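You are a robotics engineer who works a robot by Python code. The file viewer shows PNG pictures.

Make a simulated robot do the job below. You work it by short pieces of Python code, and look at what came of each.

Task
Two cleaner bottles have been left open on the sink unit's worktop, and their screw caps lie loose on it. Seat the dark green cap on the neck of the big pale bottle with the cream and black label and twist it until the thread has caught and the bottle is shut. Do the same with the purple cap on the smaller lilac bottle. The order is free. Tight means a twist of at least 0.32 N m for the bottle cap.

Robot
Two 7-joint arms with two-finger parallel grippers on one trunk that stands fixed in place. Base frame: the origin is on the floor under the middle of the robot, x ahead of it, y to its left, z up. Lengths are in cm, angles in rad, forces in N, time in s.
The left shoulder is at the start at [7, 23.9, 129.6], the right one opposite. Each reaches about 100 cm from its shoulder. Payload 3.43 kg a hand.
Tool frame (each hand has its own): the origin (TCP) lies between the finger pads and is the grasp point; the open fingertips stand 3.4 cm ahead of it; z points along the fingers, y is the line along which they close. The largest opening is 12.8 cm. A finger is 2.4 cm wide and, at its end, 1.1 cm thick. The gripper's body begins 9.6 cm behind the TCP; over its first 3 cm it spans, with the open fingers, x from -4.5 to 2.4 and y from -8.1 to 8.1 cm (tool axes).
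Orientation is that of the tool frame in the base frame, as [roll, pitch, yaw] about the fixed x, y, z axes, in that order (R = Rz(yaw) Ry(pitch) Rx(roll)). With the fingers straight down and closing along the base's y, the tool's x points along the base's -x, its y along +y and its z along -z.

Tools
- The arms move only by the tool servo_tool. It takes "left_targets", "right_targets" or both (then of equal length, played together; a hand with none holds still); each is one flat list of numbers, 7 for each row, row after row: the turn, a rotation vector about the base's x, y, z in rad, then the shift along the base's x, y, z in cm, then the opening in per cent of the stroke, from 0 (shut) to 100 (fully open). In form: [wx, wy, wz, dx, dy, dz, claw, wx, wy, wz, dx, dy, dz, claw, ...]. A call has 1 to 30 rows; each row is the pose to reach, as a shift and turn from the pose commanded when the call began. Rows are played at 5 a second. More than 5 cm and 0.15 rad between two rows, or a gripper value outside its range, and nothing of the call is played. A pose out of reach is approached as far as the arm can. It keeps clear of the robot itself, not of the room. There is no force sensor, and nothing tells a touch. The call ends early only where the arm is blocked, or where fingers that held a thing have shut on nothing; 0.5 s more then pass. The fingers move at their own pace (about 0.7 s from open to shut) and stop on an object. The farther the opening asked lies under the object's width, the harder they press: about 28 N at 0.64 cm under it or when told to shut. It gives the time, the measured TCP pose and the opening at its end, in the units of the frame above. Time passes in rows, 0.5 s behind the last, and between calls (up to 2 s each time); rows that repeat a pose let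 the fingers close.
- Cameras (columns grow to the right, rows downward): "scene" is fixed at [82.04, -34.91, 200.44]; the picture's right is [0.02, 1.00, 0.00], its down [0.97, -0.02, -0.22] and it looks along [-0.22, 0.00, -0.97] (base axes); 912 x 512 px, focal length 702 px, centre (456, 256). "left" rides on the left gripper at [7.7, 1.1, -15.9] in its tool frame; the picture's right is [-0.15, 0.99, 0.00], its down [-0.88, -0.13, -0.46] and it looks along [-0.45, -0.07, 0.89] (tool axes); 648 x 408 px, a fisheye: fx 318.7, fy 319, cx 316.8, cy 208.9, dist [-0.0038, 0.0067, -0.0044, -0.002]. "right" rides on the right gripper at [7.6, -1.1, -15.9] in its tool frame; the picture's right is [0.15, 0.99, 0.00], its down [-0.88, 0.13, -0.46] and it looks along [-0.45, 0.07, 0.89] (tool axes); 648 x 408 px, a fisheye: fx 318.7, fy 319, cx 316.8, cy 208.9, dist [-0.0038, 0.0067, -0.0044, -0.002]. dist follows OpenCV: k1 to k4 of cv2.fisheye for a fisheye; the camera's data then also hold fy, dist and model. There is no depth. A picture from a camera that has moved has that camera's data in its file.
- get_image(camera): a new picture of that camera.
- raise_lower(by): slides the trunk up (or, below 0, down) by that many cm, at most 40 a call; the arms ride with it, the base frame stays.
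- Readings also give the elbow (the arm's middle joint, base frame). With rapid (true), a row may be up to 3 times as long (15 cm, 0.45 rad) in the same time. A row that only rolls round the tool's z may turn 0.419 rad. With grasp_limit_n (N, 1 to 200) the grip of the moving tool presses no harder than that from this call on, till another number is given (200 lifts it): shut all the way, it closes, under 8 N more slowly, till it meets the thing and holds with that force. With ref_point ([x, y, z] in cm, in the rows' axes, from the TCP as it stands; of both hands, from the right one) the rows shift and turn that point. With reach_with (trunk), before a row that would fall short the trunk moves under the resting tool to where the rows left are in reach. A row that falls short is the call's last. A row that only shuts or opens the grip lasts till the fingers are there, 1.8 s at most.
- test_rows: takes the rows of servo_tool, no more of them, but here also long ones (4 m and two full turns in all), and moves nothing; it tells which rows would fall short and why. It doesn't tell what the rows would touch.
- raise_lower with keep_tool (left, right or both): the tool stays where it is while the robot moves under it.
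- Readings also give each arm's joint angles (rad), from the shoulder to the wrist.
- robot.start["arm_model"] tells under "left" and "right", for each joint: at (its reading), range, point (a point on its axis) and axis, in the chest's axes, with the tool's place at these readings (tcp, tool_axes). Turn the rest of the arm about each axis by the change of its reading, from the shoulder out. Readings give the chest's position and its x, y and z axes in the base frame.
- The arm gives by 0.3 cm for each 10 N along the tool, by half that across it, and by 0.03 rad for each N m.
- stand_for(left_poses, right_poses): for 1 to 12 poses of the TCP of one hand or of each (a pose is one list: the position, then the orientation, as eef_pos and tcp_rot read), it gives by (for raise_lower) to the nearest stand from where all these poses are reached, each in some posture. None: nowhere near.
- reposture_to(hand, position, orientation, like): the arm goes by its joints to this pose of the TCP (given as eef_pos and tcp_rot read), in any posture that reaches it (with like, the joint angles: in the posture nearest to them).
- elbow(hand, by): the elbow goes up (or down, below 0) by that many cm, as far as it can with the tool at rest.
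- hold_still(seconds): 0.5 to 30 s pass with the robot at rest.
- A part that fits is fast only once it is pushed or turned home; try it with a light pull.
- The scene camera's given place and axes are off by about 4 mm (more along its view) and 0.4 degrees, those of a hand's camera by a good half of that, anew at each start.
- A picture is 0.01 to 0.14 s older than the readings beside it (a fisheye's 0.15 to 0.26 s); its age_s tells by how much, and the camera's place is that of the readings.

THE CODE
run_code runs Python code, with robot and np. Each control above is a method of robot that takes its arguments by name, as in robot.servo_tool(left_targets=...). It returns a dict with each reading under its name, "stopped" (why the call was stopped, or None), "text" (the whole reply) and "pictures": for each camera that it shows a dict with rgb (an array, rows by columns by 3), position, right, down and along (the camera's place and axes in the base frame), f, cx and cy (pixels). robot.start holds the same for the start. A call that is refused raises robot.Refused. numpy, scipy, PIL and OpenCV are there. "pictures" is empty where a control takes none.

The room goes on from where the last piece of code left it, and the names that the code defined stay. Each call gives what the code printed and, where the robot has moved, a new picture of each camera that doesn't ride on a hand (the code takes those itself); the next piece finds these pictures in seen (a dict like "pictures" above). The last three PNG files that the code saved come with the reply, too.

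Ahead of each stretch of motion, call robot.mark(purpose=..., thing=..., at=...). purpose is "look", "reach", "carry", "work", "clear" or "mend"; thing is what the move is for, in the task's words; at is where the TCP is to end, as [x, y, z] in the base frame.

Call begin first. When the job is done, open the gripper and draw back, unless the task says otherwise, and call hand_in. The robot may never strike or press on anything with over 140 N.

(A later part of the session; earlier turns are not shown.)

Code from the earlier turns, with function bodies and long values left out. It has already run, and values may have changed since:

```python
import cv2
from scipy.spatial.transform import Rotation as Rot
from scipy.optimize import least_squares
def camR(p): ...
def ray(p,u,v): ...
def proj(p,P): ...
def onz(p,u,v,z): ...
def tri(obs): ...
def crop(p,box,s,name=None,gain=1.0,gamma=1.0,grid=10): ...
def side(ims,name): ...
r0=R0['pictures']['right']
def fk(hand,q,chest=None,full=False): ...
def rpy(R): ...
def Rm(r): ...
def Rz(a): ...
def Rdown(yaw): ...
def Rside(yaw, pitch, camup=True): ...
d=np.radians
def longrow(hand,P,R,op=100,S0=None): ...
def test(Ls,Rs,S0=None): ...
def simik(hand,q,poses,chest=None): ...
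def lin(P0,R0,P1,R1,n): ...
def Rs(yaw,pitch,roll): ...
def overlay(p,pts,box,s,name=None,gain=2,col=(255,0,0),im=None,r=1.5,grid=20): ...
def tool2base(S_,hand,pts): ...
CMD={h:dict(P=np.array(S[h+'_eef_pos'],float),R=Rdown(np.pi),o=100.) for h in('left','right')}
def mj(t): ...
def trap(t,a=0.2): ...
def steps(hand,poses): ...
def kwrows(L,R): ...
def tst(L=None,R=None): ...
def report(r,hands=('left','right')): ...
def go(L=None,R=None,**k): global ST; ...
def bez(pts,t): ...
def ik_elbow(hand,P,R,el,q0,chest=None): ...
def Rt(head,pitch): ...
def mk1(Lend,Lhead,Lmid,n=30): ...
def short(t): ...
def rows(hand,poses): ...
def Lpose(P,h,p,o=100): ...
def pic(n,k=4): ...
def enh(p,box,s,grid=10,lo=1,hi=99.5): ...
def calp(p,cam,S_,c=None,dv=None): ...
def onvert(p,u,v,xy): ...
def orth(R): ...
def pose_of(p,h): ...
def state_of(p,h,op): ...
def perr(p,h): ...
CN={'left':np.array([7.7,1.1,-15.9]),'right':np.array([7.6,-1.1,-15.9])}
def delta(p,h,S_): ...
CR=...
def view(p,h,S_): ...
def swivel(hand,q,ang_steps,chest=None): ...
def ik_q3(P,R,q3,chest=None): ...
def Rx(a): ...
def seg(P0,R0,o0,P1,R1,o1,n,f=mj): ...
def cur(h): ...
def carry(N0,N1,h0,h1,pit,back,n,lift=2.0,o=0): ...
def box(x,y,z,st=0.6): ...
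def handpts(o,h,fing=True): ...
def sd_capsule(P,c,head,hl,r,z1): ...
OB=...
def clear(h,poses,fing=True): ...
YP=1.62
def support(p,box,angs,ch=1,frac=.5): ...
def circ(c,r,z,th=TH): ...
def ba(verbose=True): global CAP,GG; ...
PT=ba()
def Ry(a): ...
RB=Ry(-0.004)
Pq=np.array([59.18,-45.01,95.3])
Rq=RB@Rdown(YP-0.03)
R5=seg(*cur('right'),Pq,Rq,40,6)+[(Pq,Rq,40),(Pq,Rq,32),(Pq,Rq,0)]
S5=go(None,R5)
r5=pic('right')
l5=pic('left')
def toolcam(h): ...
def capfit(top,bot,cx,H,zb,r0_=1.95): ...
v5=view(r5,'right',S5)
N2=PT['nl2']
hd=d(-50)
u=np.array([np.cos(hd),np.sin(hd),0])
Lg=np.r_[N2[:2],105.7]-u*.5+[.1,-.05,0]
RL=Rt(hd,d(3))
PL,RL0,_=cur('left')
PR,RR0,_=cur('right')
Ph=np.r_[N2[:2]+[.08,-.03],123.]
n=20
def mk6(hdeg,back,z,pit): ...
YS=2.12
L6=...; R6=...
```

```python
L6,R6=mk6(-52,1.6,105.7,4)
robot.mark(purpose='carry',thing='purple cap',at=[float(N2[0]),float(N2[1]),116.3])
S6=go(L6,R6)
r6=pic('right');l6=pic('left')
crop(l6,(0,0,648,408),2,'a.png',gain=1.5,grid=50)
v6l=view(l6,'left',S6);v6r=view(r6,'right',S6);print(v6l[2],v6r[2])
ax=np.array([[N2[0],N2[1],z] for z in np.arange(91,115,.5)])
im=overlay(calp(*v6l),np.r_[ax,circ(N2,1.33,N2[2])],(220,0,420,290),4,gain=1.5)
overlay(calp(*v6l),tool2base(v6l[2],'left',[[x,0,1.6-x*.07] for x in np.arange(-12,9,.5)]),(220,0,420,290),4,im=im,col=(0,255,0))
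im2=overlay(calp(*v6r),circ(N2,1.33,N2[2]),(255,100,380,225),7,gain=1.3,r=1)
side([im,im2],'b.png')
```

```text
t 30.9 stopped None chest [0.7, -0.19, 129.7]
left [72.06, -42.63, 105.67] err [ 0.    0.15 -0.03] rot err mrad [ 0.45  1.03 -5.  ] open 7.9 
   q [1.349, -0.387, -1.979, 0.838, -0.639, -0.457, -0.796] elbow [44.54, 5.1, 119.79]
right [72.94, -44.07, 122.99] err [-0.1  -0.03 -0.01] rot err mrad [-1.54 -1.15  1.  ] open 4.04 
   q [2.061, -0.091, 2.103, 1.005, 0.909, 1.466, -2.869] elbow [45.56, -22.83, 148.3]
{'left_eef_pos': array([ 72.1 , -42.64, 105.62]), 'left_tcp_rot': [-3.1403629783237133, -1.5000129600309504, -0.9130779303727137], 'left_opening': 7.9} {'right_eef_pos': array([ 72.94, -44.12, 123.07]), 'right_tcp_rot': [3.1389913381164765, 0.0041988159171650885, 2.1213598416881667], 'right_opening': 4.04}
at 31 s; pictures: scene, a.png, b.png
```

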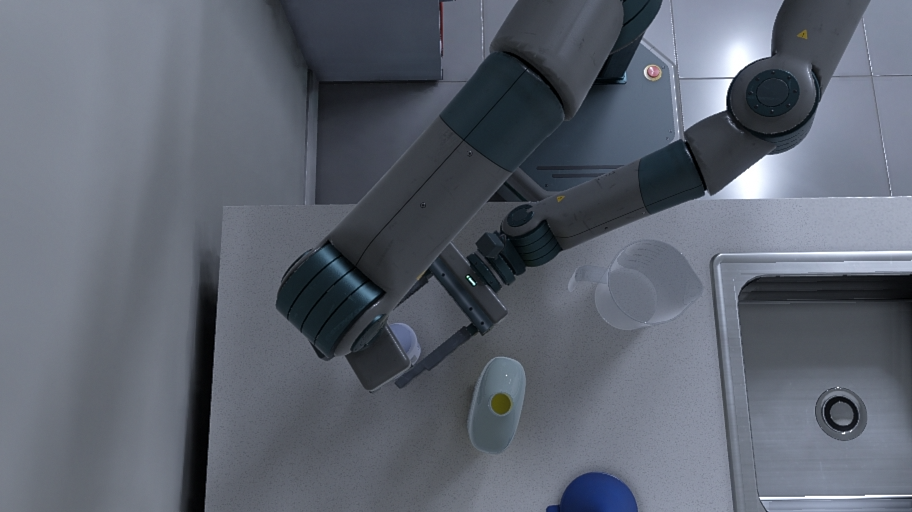

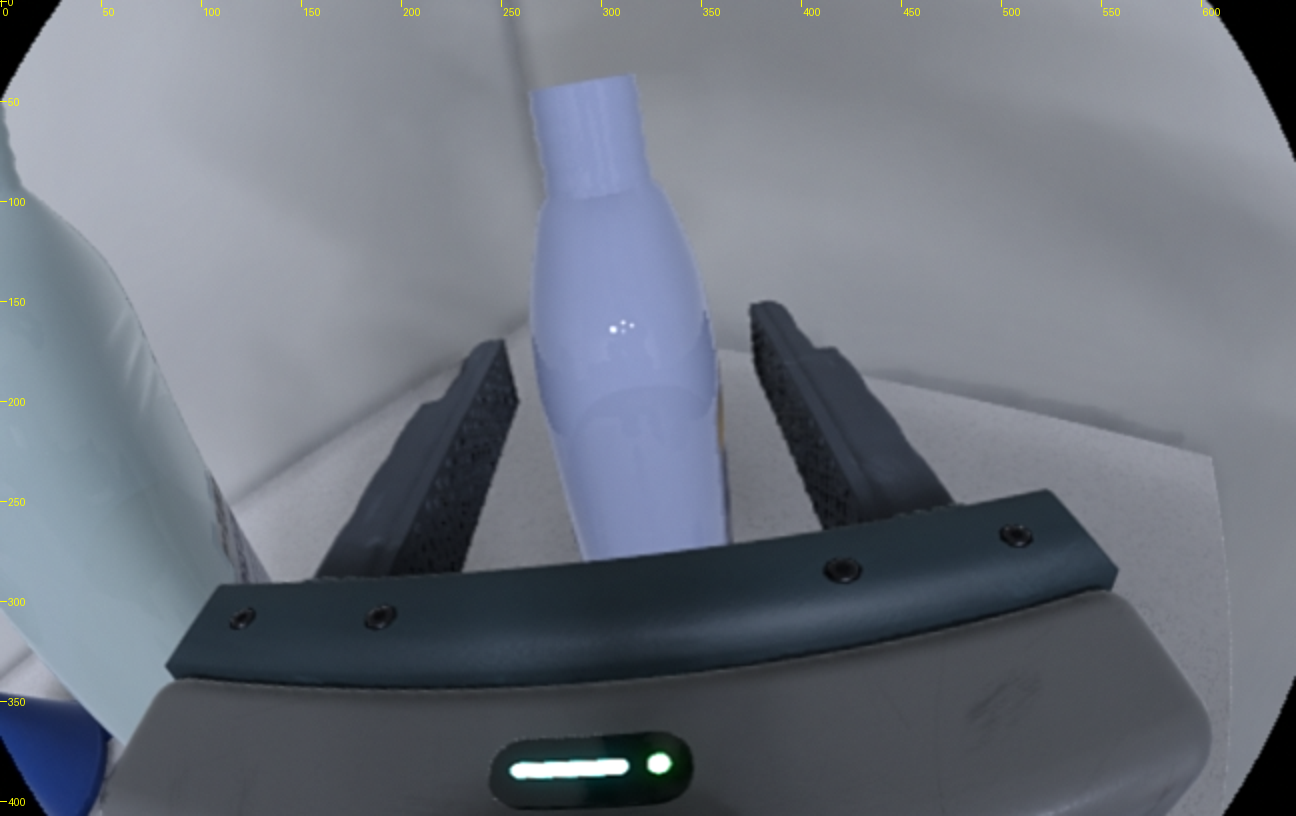

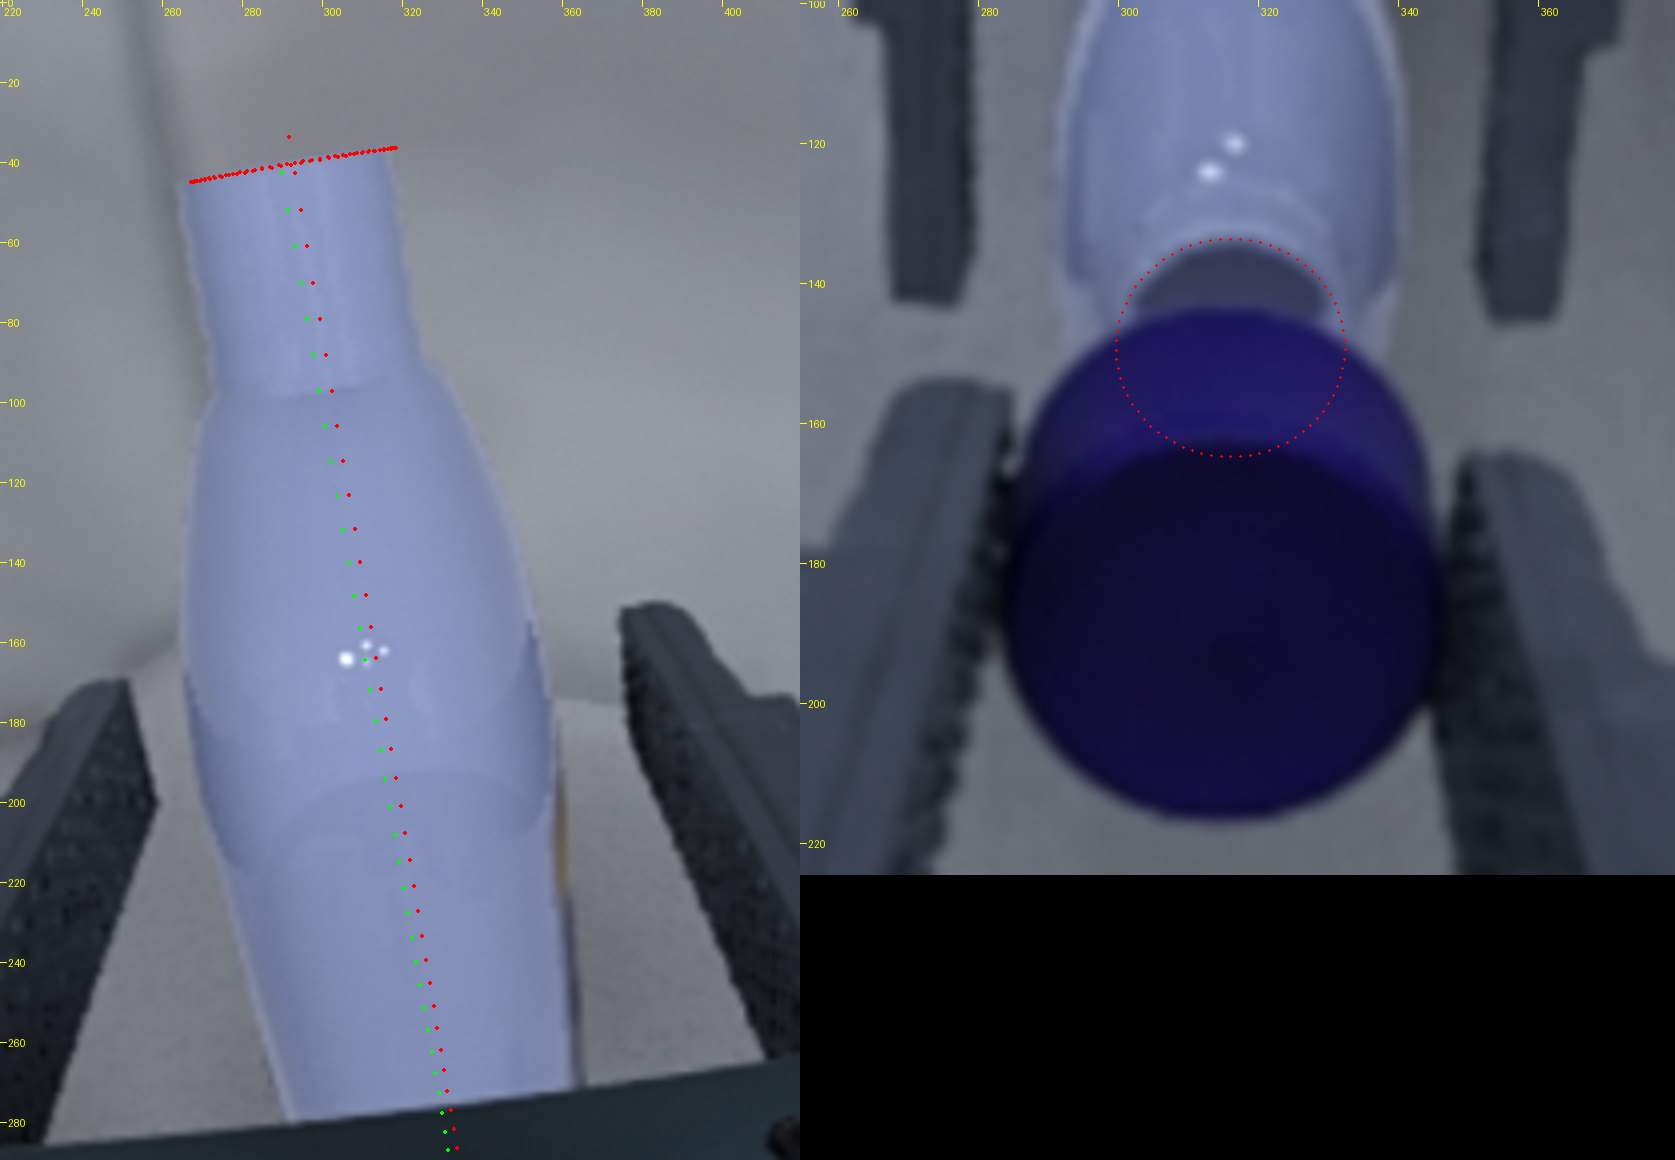

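```python
PL,RL,_=cur('left');PR,RR,_=cur('right')
L7=[(PL,RL,o) for o in (50,44,40,36,0)]
P7=np.array([73.06,-43.96,119.1])
R7=seg(PR,RR,0,P7,RR,0,5)
S7=go(L7,R7)
r7=pic('right');l7=pic('left')
v7l=view(l7,'left',S7);v7r=view(r7,'right',S7);print(v7l[2],v7r[2])
im=overlay(calp(*v7l),np.r_[circ(N2,1.33,N2[2]),tool2base(v7r[2],'right',circ([0,0],1.95,4.33))],(235,0,365,130),7,gain=1.5,r=1,grid=10)
im2=overlay(calp(*v7r),circ(N2,1.33,N2[2]-2.8),(255,70,380,225),6,gain=1.5,r=1)
side([im,im2],'b.png')
```

```text
t 32.6 stopped None chest [0.71, -0.22, 129.7]
left [72.0, -42.76, 105.61] err [-0.06  0.02 -0.09] rot err mrad [ 1.23  1.65 -4.  ] open 5.16 
   q [1.354, -0.387, -1.983, 0.845, -0.621, -0.463, -0.806] elbow [44.3, 4.97, 120.05]
right [72.91, -44.08, 119.1] err [-0.15 -0.12  0.  ] rot err mrad [ 0.69 -0.96 -0.99] open 4.04 
   q [2.023, -0.105, 2.121, 1.061, 0.935, 1.398, -2.896] elbow [46.24, -22.27, 146.65]
{'left_eef_pos': array([ 72.09, -42.75, 105.66]), 'left_tcp_rot': [-3.1383761125024683, -1.4985160763459435, -0.9134515130060445], 'left_opening': 5.16} {'right_eef_pos': array([ 72.9 , -44.09, 119.17]), 'right_tcp_rot': [3.1383798327248558, 0.002611059362601864, 2.1199812241393063], 'right_opening': 4.04}
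at 33 s; pictures: scene, b.png
```

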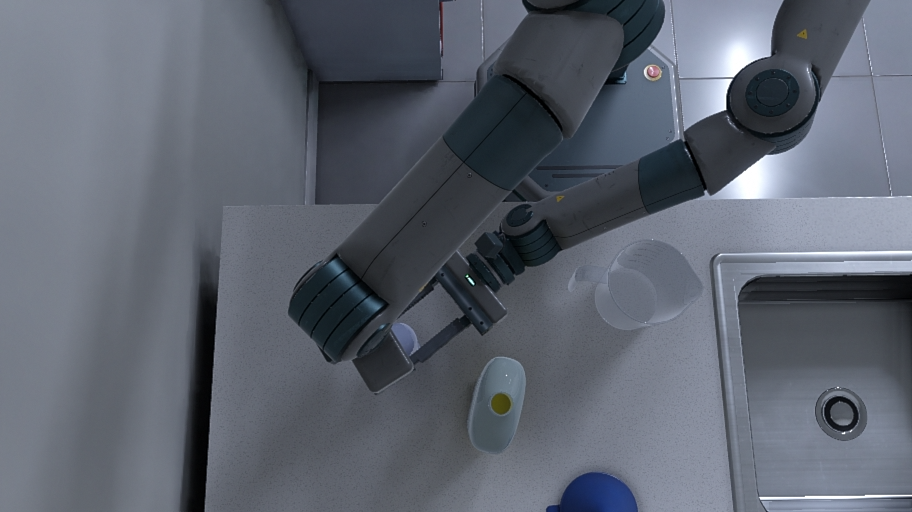

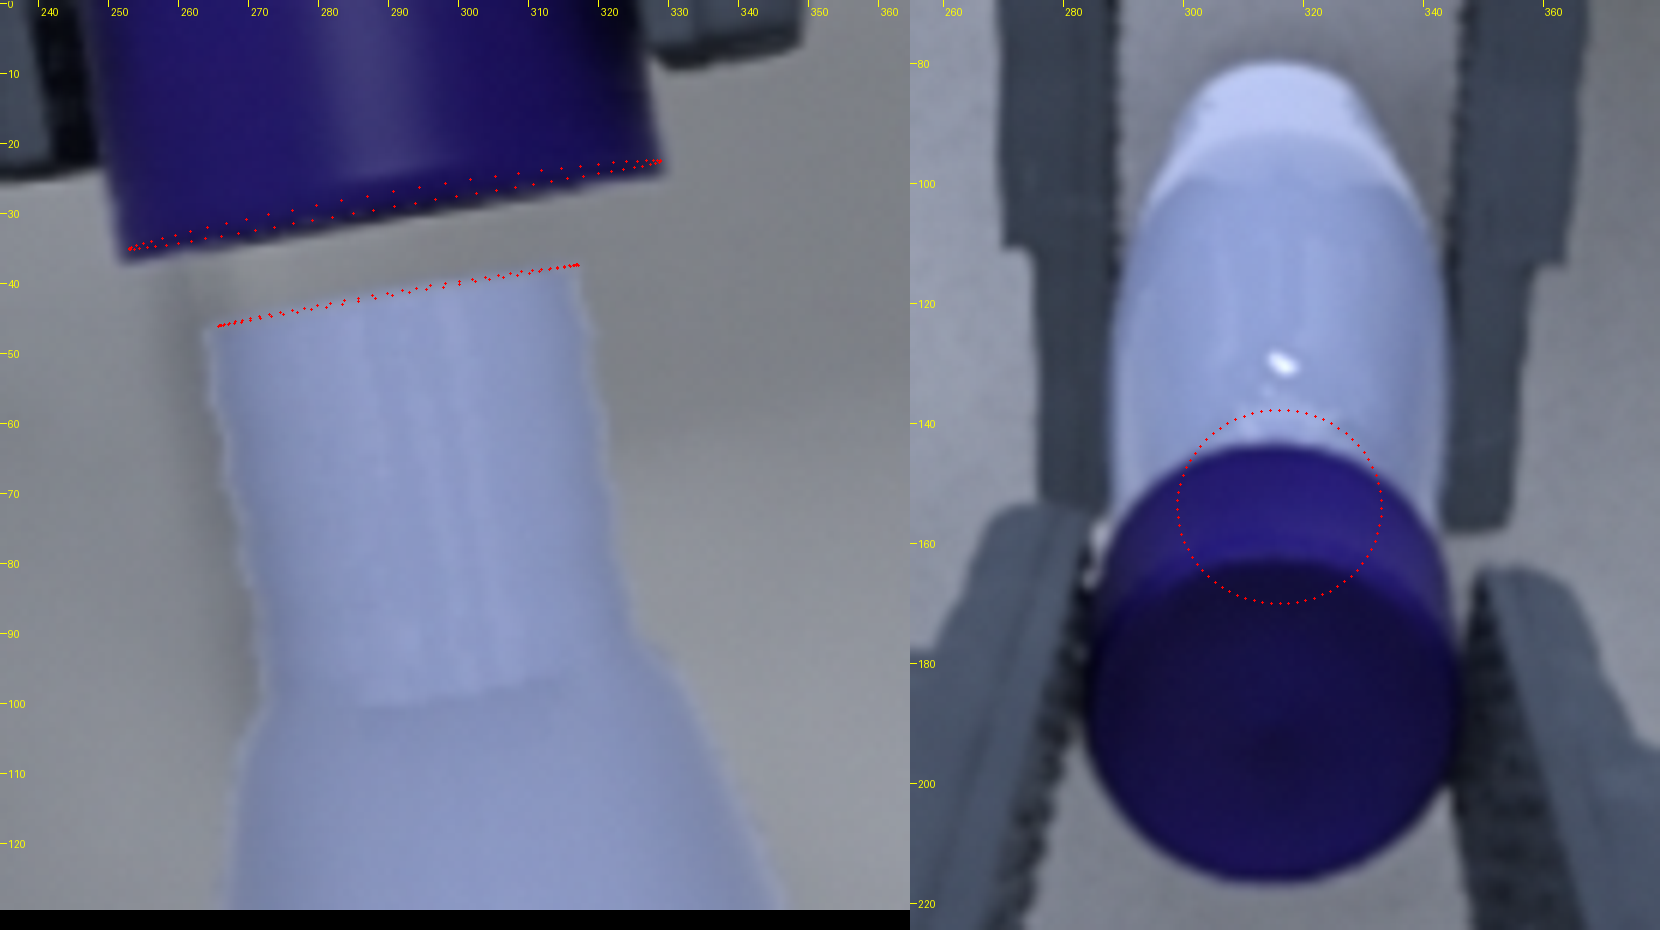

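```python
P8=np.array([73.14,-43.90,116.2])
R8=[(np.r_[P8[:2],z],RR,0) for z in (118.8,118.3,117.7,117.1,116.7,116.4,116.2)]
S8=go(None,R8)
def look(S_,N,name='b.png',lb=(235,0,365,130)):
    r=pic('right');l=pic('left')
    vl=view(l,'left',S_);vr=view(r,'right',S_);print('R est',vr[2]['right_eef_pos'],'yaw lag mrad',1000*Rot.from_matrix(Rm(vr[2]['right_tcp_rot'])@CMD['right']['R'].T).as_rotvec(),'L',vl[2]['left_eef_pos'],1000*Rot.from_matrix(Rm(vl[2]['left_tcp_rot'])@CMD['left']['R'].T).as_rotvec())
    im=overlay(calp(*vl),np.r_[circ(N,1.33,N[2]),tool2base(vr[2],'right',circ([0,0],1.95,4.33))],lb,7,gain=1.5,r=1,grid=10)
    side([im,crop(r,(255,90,380,245),6,gain=1.7)],name); return l,r
l8,r8=look(S8,N2)
```

```text
t 34.5 stopped None chest [0.65, -0.16, 129.7]
left [72.03, -42.76, 105.63] err [-0.03  0.02 -0.07] rot err mrad [3.06 4.15 0.03] open 5.16 
   q [1.354, -0.389, -1.984, 0.84, -0.616, -0.457, -0.808] elbow [44.22, 4.9, 119.81]
right [73.07, -43.86, 116.17] err [-0.07  0.04 -0.03] rot err mrad [-3.11  1.4   3.99] open 4.04 
   q [1.991, -0.112, 2.133, 1.086, 0.955, 1.353, -2.909] elbow [46.6, -21.8, 145.49]
R est [ 73.01 -43.87 116.28] yaw lag mrad [-2.94  0.25  3.31] L [ 72.02 -42.68 105.68] [ 3.83  3.82 -0.86]
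at 35 s; pictures: scene, b.png
```

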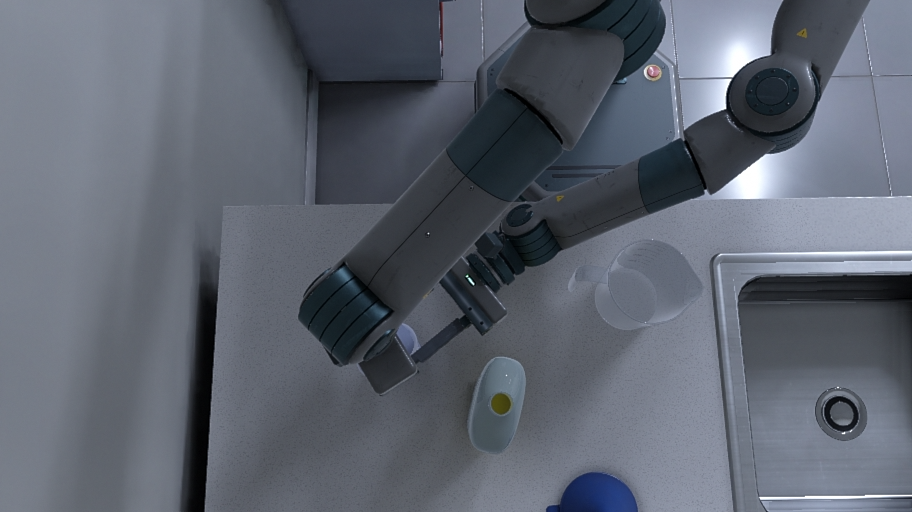

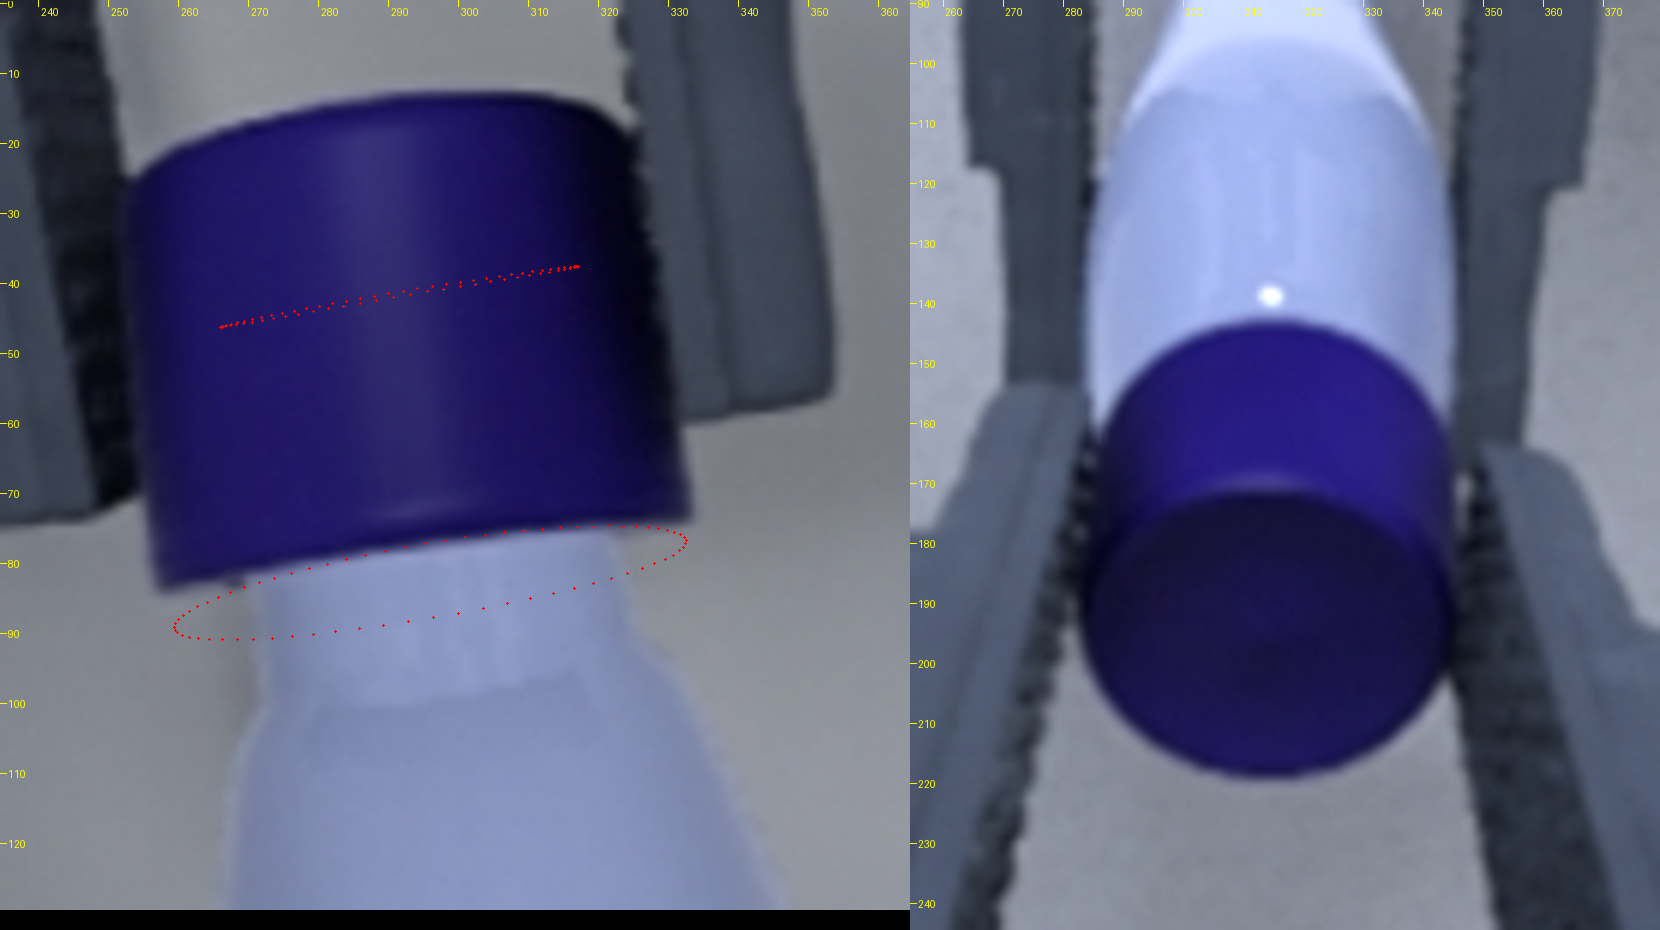

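```python
def capmask(p,box,kind='p'):
    a=p['rgb'][box[1]:box[3],box[0]:box[2]].astype(np.float32); U=6
    a=cv2.resize(a,None,fx=U,fy=U,interpolation=cv2.INTER_CUBIC)
    return a,U
def capmodel(x,r,H):   # bottom centre, tilt about base x,y
    M=np.r_[circ([0,0],r,0),circ([0,0],r,H-.25),circ([0,0],r-.25,H)]
    return M@Rot.from_rotvec([x[3],x[4],0]).as_matrix().T+x[:3]
v8l=view(l8,'left',S8);v8r=view(r8,'right',S8)
cl=calp(*v8l);cr=calp(*v8r)
from scipy.spatial import ConvexHull
def hulld(u,pts):
    e=ConvexHull(u).equations; return (np.array(pts)@e[:,:2].T+e[:,2]).max(1)
Lpts=[(256.8,84.3),(333.3,73.8),(255,22.7),(270,17),(285,13.8),(303,12.5),(318,14.3),(254.5,68),(330,52)]
Rpts=[(314.5,142.5),(314.5,219.6),(282.7,191),(345.3,192),(295,149.5),(334,149.5),(293,212),(336,211.7)]
def f(x):
    M=capmodel(x,1.97,x[5]); return np.r_[hulld(proj(cl,M),Lpts),hulld(proj(cr,M),Rpts),(x[5]-3.15)*5]
s=least_squares(f,[73,-44,112,0,0,3.15],diff_step=None,x_scale=[1,1,1,.1,.1,1]);print(s.x[:3],np.degrees(s.x[3:5]),s.x[5],s.fun)
M=capmodel(s.x,1.97,s.x[5])
tips=tool2base(v8r[2],'right',[[sx*1.14,sy*2.08,3.34] for sx in(1,-1) for sy in(1,-1)])
tips7=tool2base(v7r[2],'right',[[sx*1.14,sy*2.08,3.34] for sx in(1,-1) for sy in(1,-1)])
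print(proj(cl,tips),proj(calp(*v7l),tips7))
side([overlay(cl,np.r_[M,tips],(225,0,365,120),7,gain=2.2,r=1,grid=10),overlay(cr,M,(265,130,365,230),8,gain=2.2,r=1)],'a.png')
side([enh(r6,(285,110,345,160),14),enh(r7,(285,110,345,160),14)],'b.png')
```

```text
[ 72.93 -43.75 112.17] [7.85 4.49] 3.156096741894003 [ 0.5   0.78  0.46 -0.06  0.09 -0.02  0.04  0.47  0.29  0.05  0.51 -1.83
 -1.5  -0.08 -0.6  -0.42 -0.53  0.03]
[[248.65  73.66]
 [331.31  60.7 ]
 [260.34  67.65]
 [333.46  56.57]] [[241.98  17.56]
 [327.15   1.81]
 [254.91  18.3 ]
 [329.99   5.26]]
at 35 s; pictures: a.png, b.png
```

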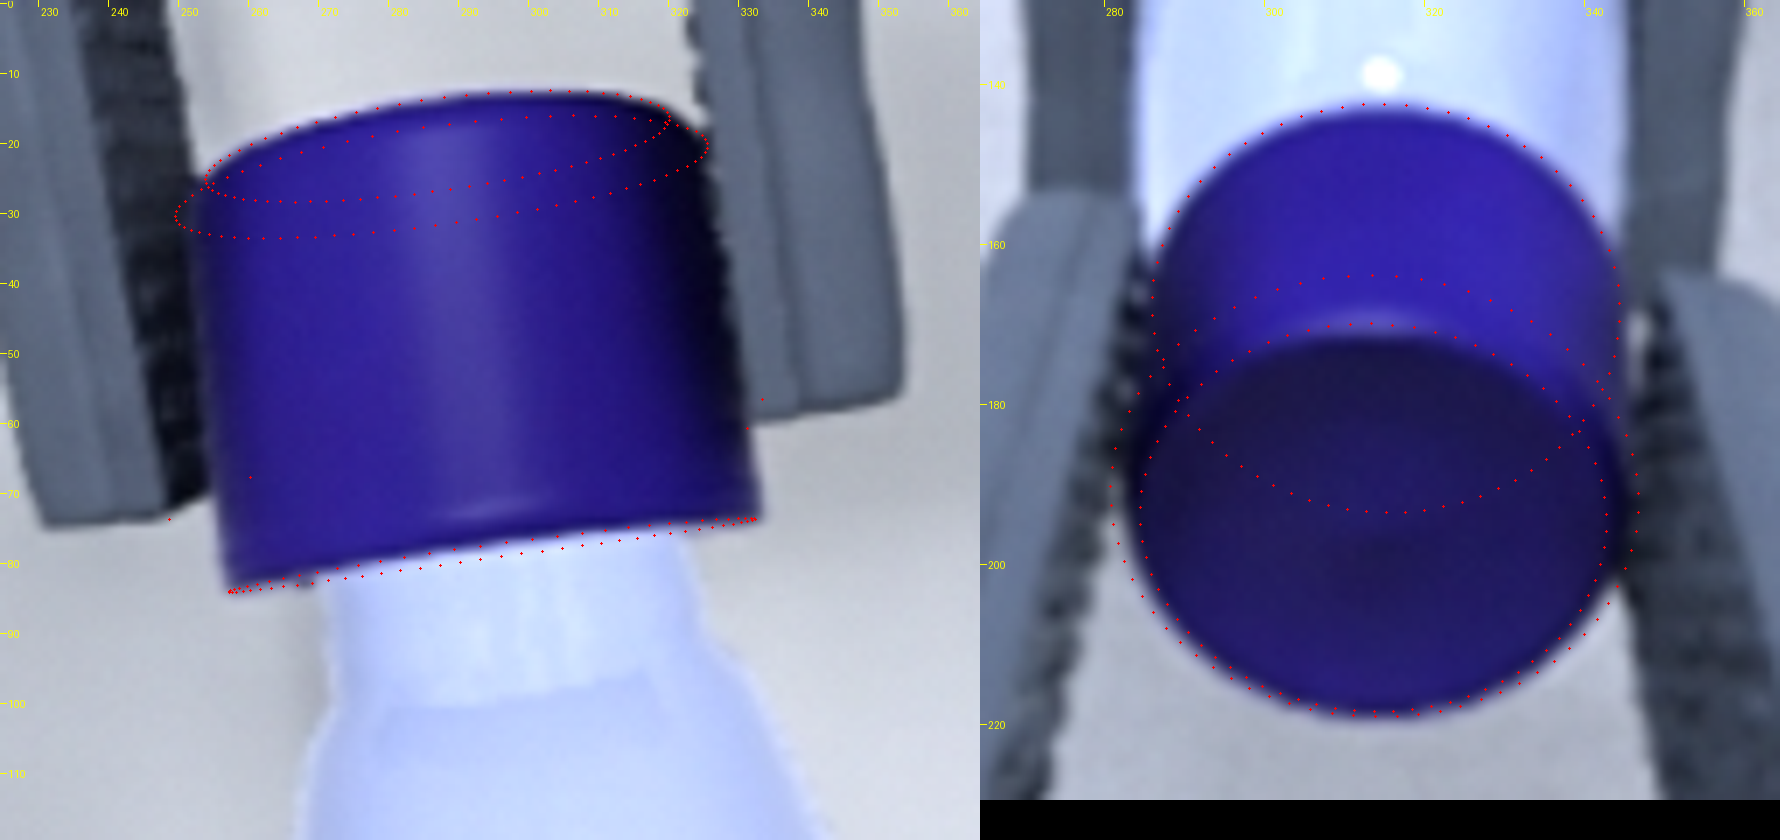

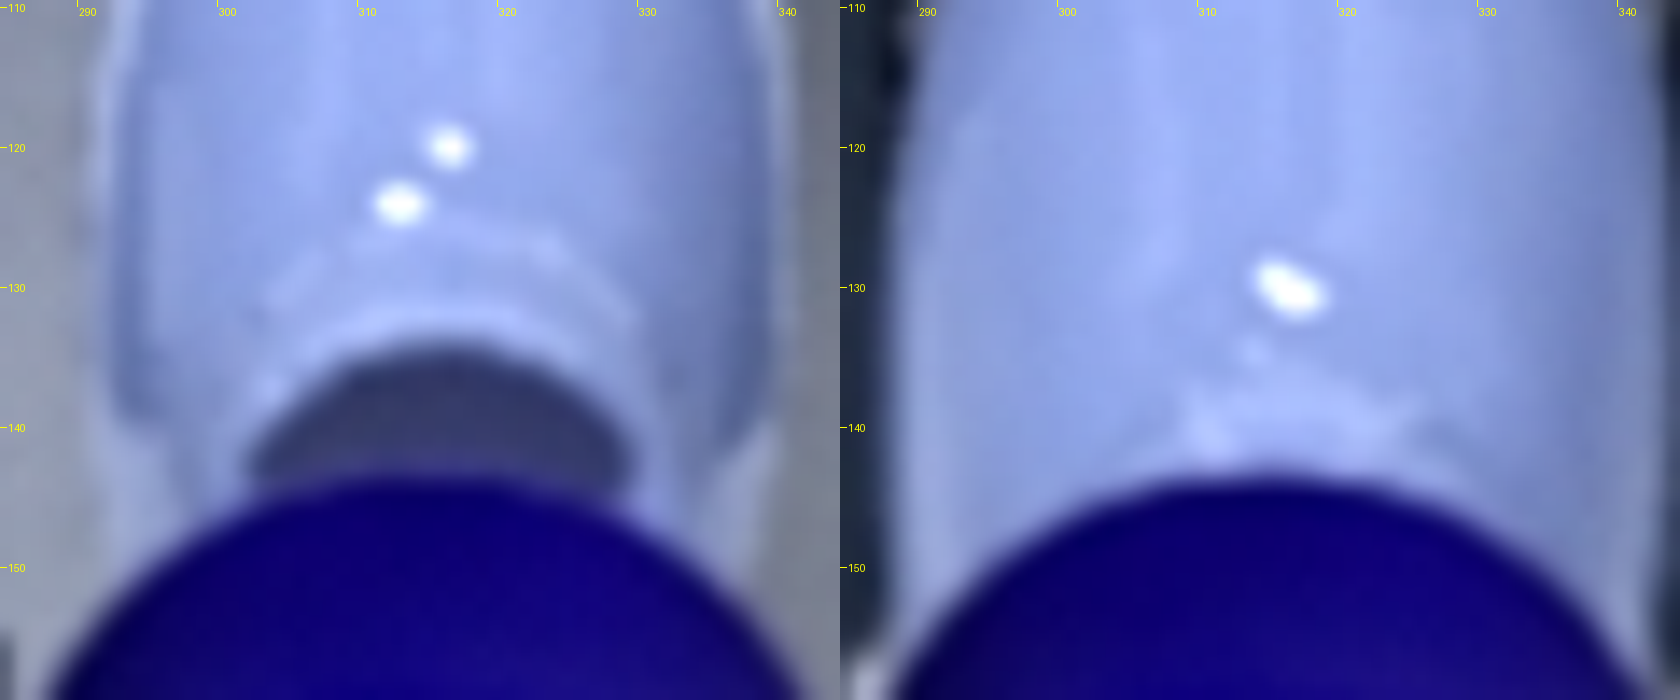

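```python
robot.mark(purpose='mend',thing='purple cap',at=[73.1,-43.95,116.0])
P9=np.array([73.12,-43.95,116.1])
S9=go(None,[(P8,RR,38),(P9,RR,38)])
l9,r9=look(S9,N2)
```

```text
t 35.3 stopped None chest [0.71, -0.2, 129.69]
left [71.96, -42.76, 105.61] err [-0.1   0.02 -0.09] rot err mrad [ 0.75  0.64 -2.02] open 5.16 
   q [1.354, -0.387, -1.984, 0.846, -0.618, -0.464, -0.81] elbow [44.42, 5.09, 120.06]
right [72.98, -44.01, 116.05] err [-0.14 -0.06 -0.05] rot err mrad [-3.11  1.4   3.99] open 4.85 
   q [1.99, -0.11, 2.135, 1.087, 0.955, 1.351, -2.909] elbow [46.87, -22.39, 145.57]
R est [ 72.99 -43.99 116.17] yaw lag mrad [-2.95  1.02  2.62] L [ 71.97 -42.72 105.66] [ 1.77 -0.1  -1.68]
at 35 s; pictures: scene, b.png
```

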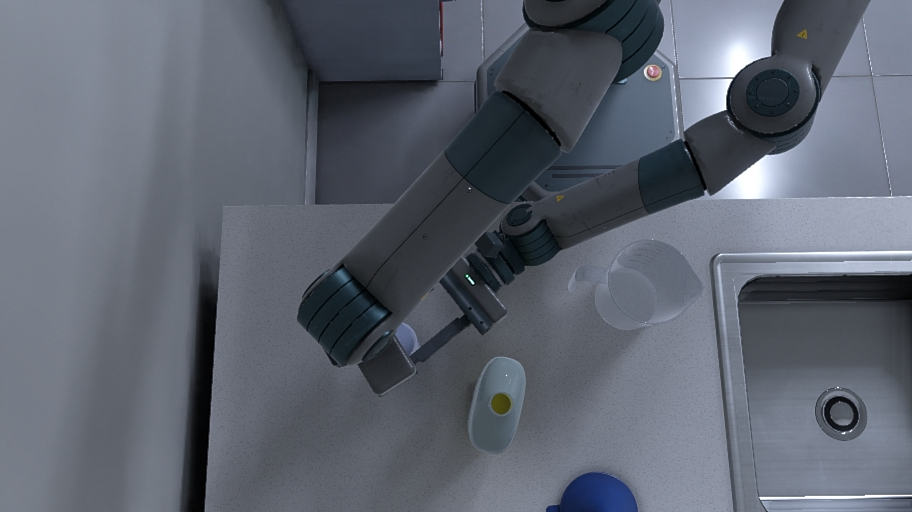

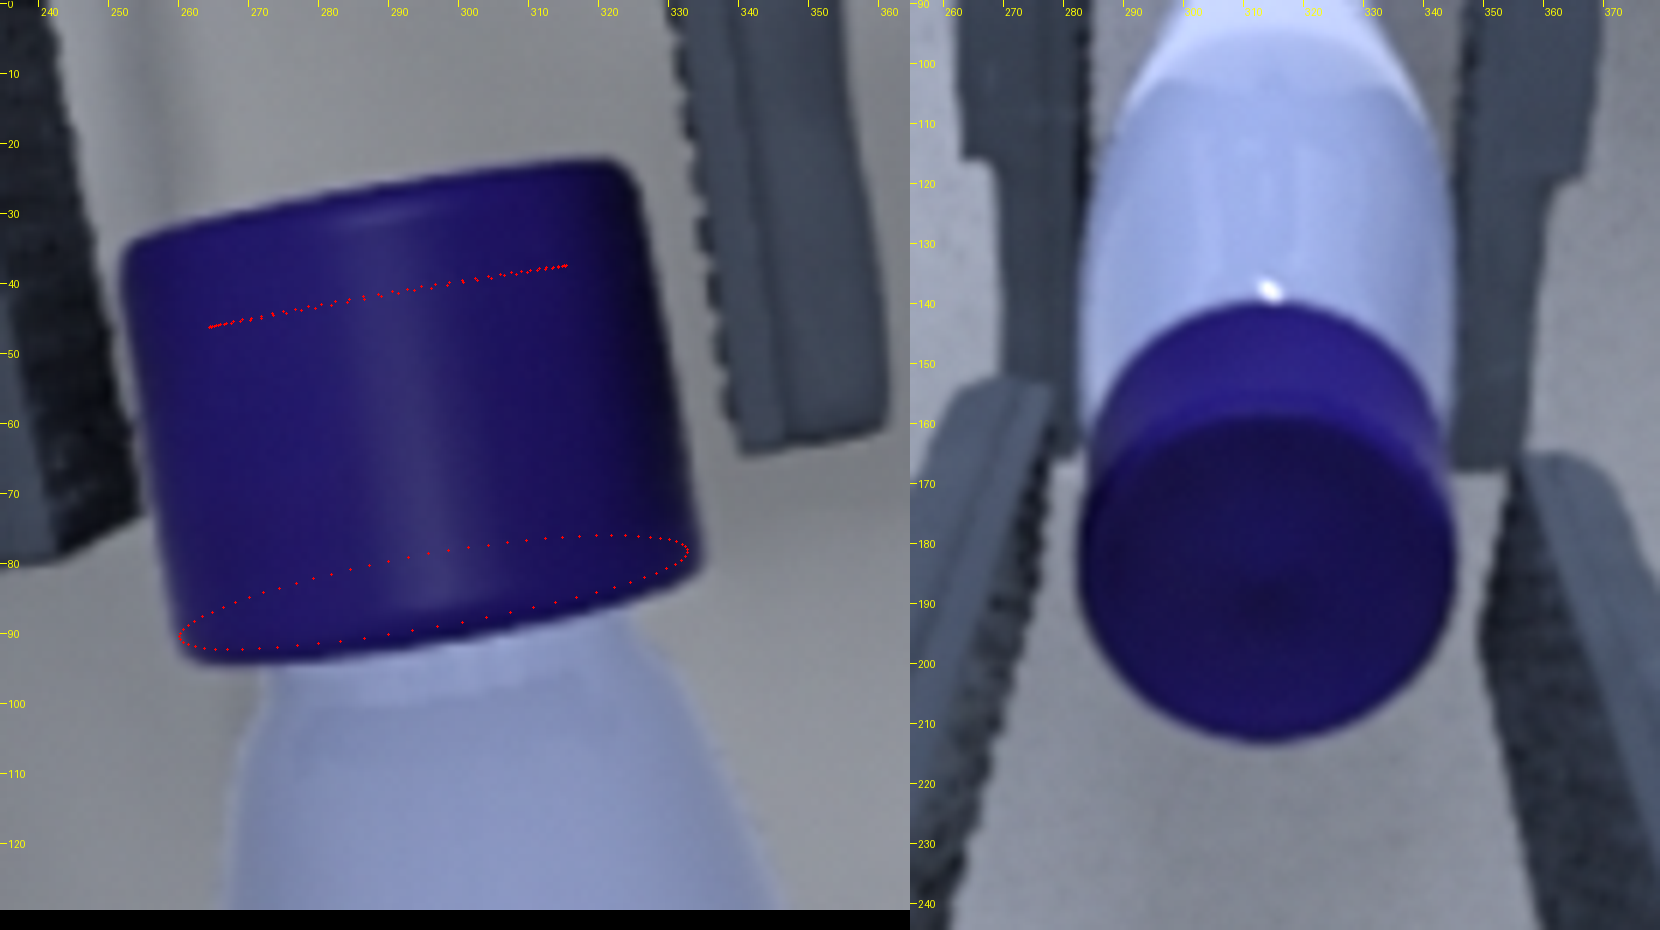

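```python
P10=np.array([73.03,-43.87,115.95])
def twist(P,R,ang,dz,step=0.27,press=0.0):
    n=int(np.ceil(ang/step/0.85)); out=[]
    for t in np.linspace(0,1,n+1)[1:]:
        s=float(trap(t,.15)); out.append((P-[0,0,press+dz*s],R@Rz(ang*s),0))
    return out
RV=Rdown(YS)
R10=[(P10,RV,36),(P10,RV,32),(P10,RV,0),(P10-[0,0,.15],RV,0)]+twist(P10,RV,np.pi,0.16,press=.15)
print(tst(None,R10+twist(R10[-1][0],R10[-1][1],2.6,.13)),len(R10))
robot.mark(purpose='work',thing='purple cap',at=R10[-1][0].tolist())
S10=go(None,R10)
l10,r10=look(S10,N2)
```

```text
('every row is in reach', None, (np.float64(0.19), 0.264)) 18
t 39.5 stopped None chest [0.58, -0.21, 129.59]
left [71.85, -42.68, 105.68] err [-0.21  0.1  -0.02] rot err mrad [ 2.11  0.5  -0.87] open 5.16 
   q [1.351, -0.389, -1.983, 0.841, -0.625, -0.461, -0.806] elbow [44.29, 4.96, 120.08]
right [72.86, -43.89, 115.89] err [-0.17 -0.02  0.25] rot err mrad [3.72 1.59 5.59] open 4.03 
   q [1.831, -0.173, 1.794, 1.091, 1.265, 1.536, 0.133] elbow [48.49, -19.91, 140.0]
R est [ 72.88 -43.86 116.  ] yaw lag mrad [4.31 1.06 5.51] L [ 71.91 -42.67 105.69] [ 2.77 -0.37 -1.55]
at 40 s; pictures: scene, b.png
```

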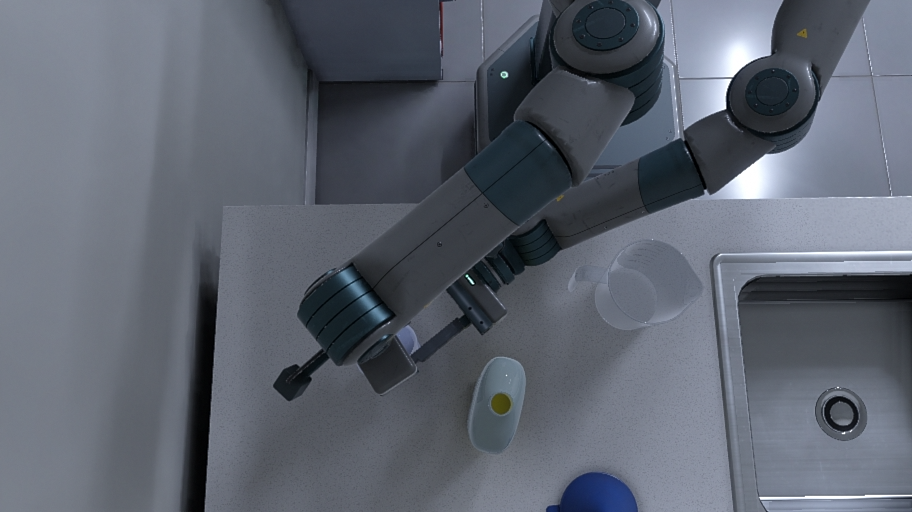

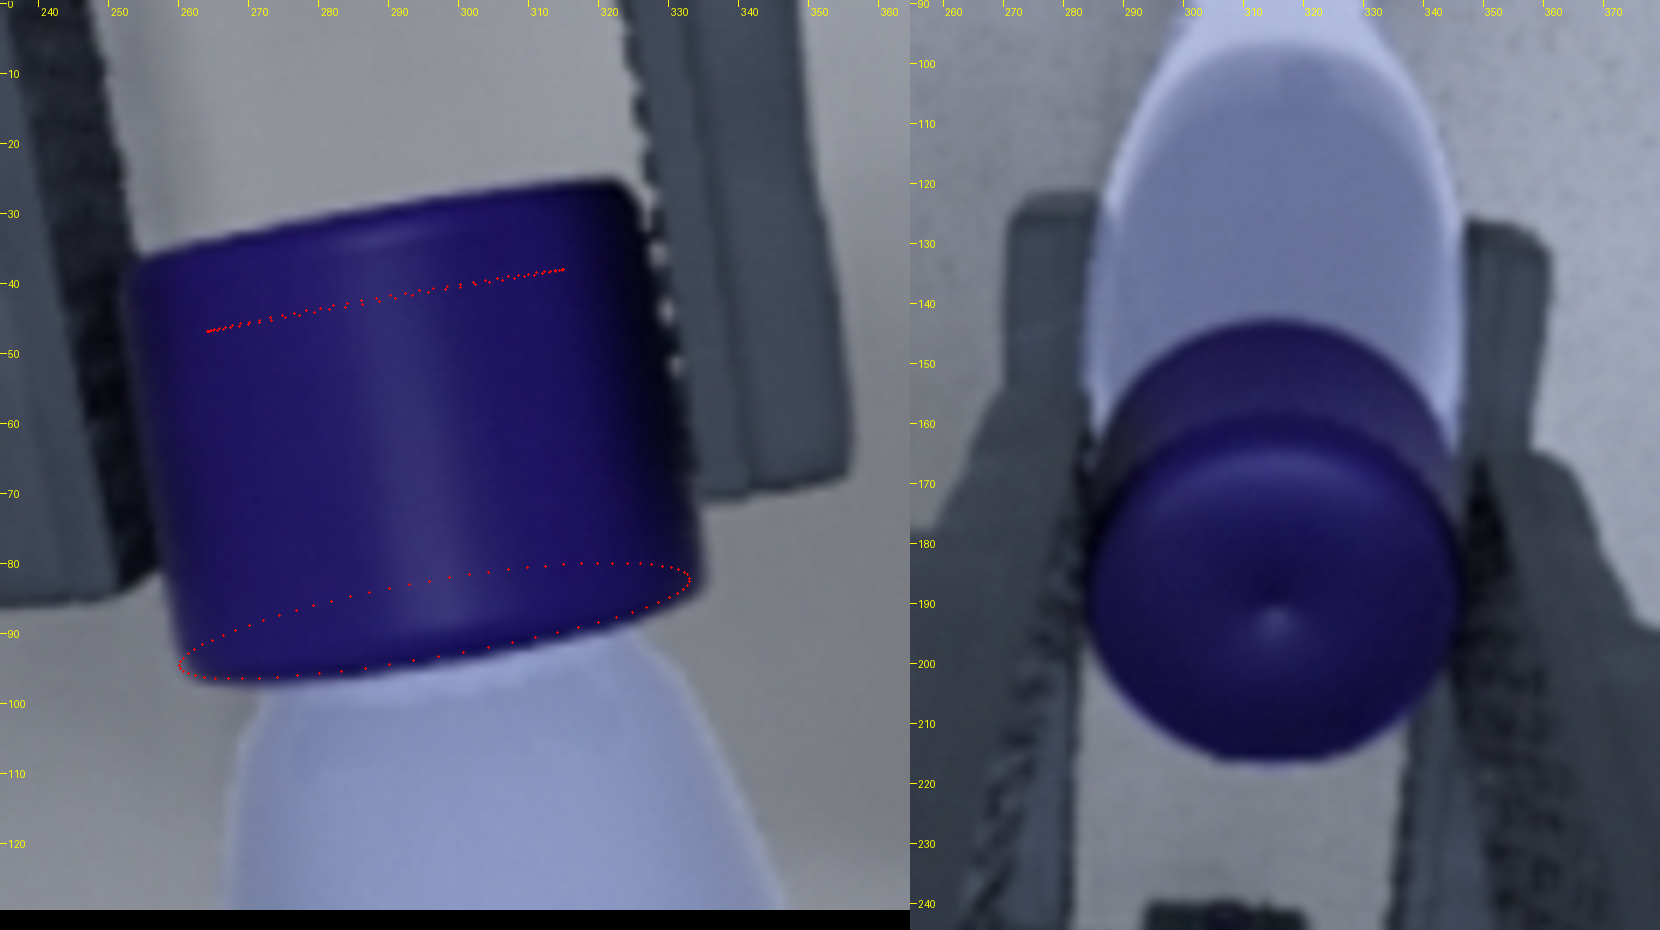

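```python
P,R,_=cur('right')
R11=twist(P,R,2.8,0.10)
print(tst(None,R11))
S11=go(None,R11)
l11,r11=look(S11,N2)
def edge_v(p,u,v0,v1,ch=1):
    a=p['rgb'][v0:v1,u-2:u+3,ch].mean(1); g=np.abs(np.diff(a)); k=int(np.argmax(g)); w=g[max(k-2,0):k+3]; return round(float(v0+.5+(np.arange(max(k-2,0),max(k-2,0)+len(w))*w).sum()/w.sum()),2)
print([(edge_v(p,288,18,40),edge_v(p,298,85,105)) for p in(l9,l10,l11)])
```

```text
('every row is in reach', None, (np.float64(0.01), 0.253))
t 42.6 stopped None chest [0.57, -0.2, 129.56]
left [71.86, -42.67, 105.68] err [-0.2   0.11 -0.02] rot err mrad [ 2.93  2.72 -0.01] open 5.16 
   q [1.351, -0.389, -1.983, 0.841, -0.625, -0.459, -0.805] elbow [44.29, 4.96, 120.08]
right [72.86, -43.99, 115.63] err [-0.17 -0.12  0.09] rot err mrad [ 3.13  1.33 -0.6 ] open 4.03 
   q [1.747, -0.183, 1.623, 1.089, 1.41, 1.632, 2.913] elbow [49.13, -19.36, 136.99]
R est [ 72.88 -43.97 115.73] yaw lag mrad [ 1.63  0.78 -0.16] L [ 71.92 -42.66 105.68] [ 3.08  1.39 -1.28]
[(25.94, 91.35), (29.34, 94.43), (31.8, 97.37)]
at 43 s; pictures: scene, b.png
```

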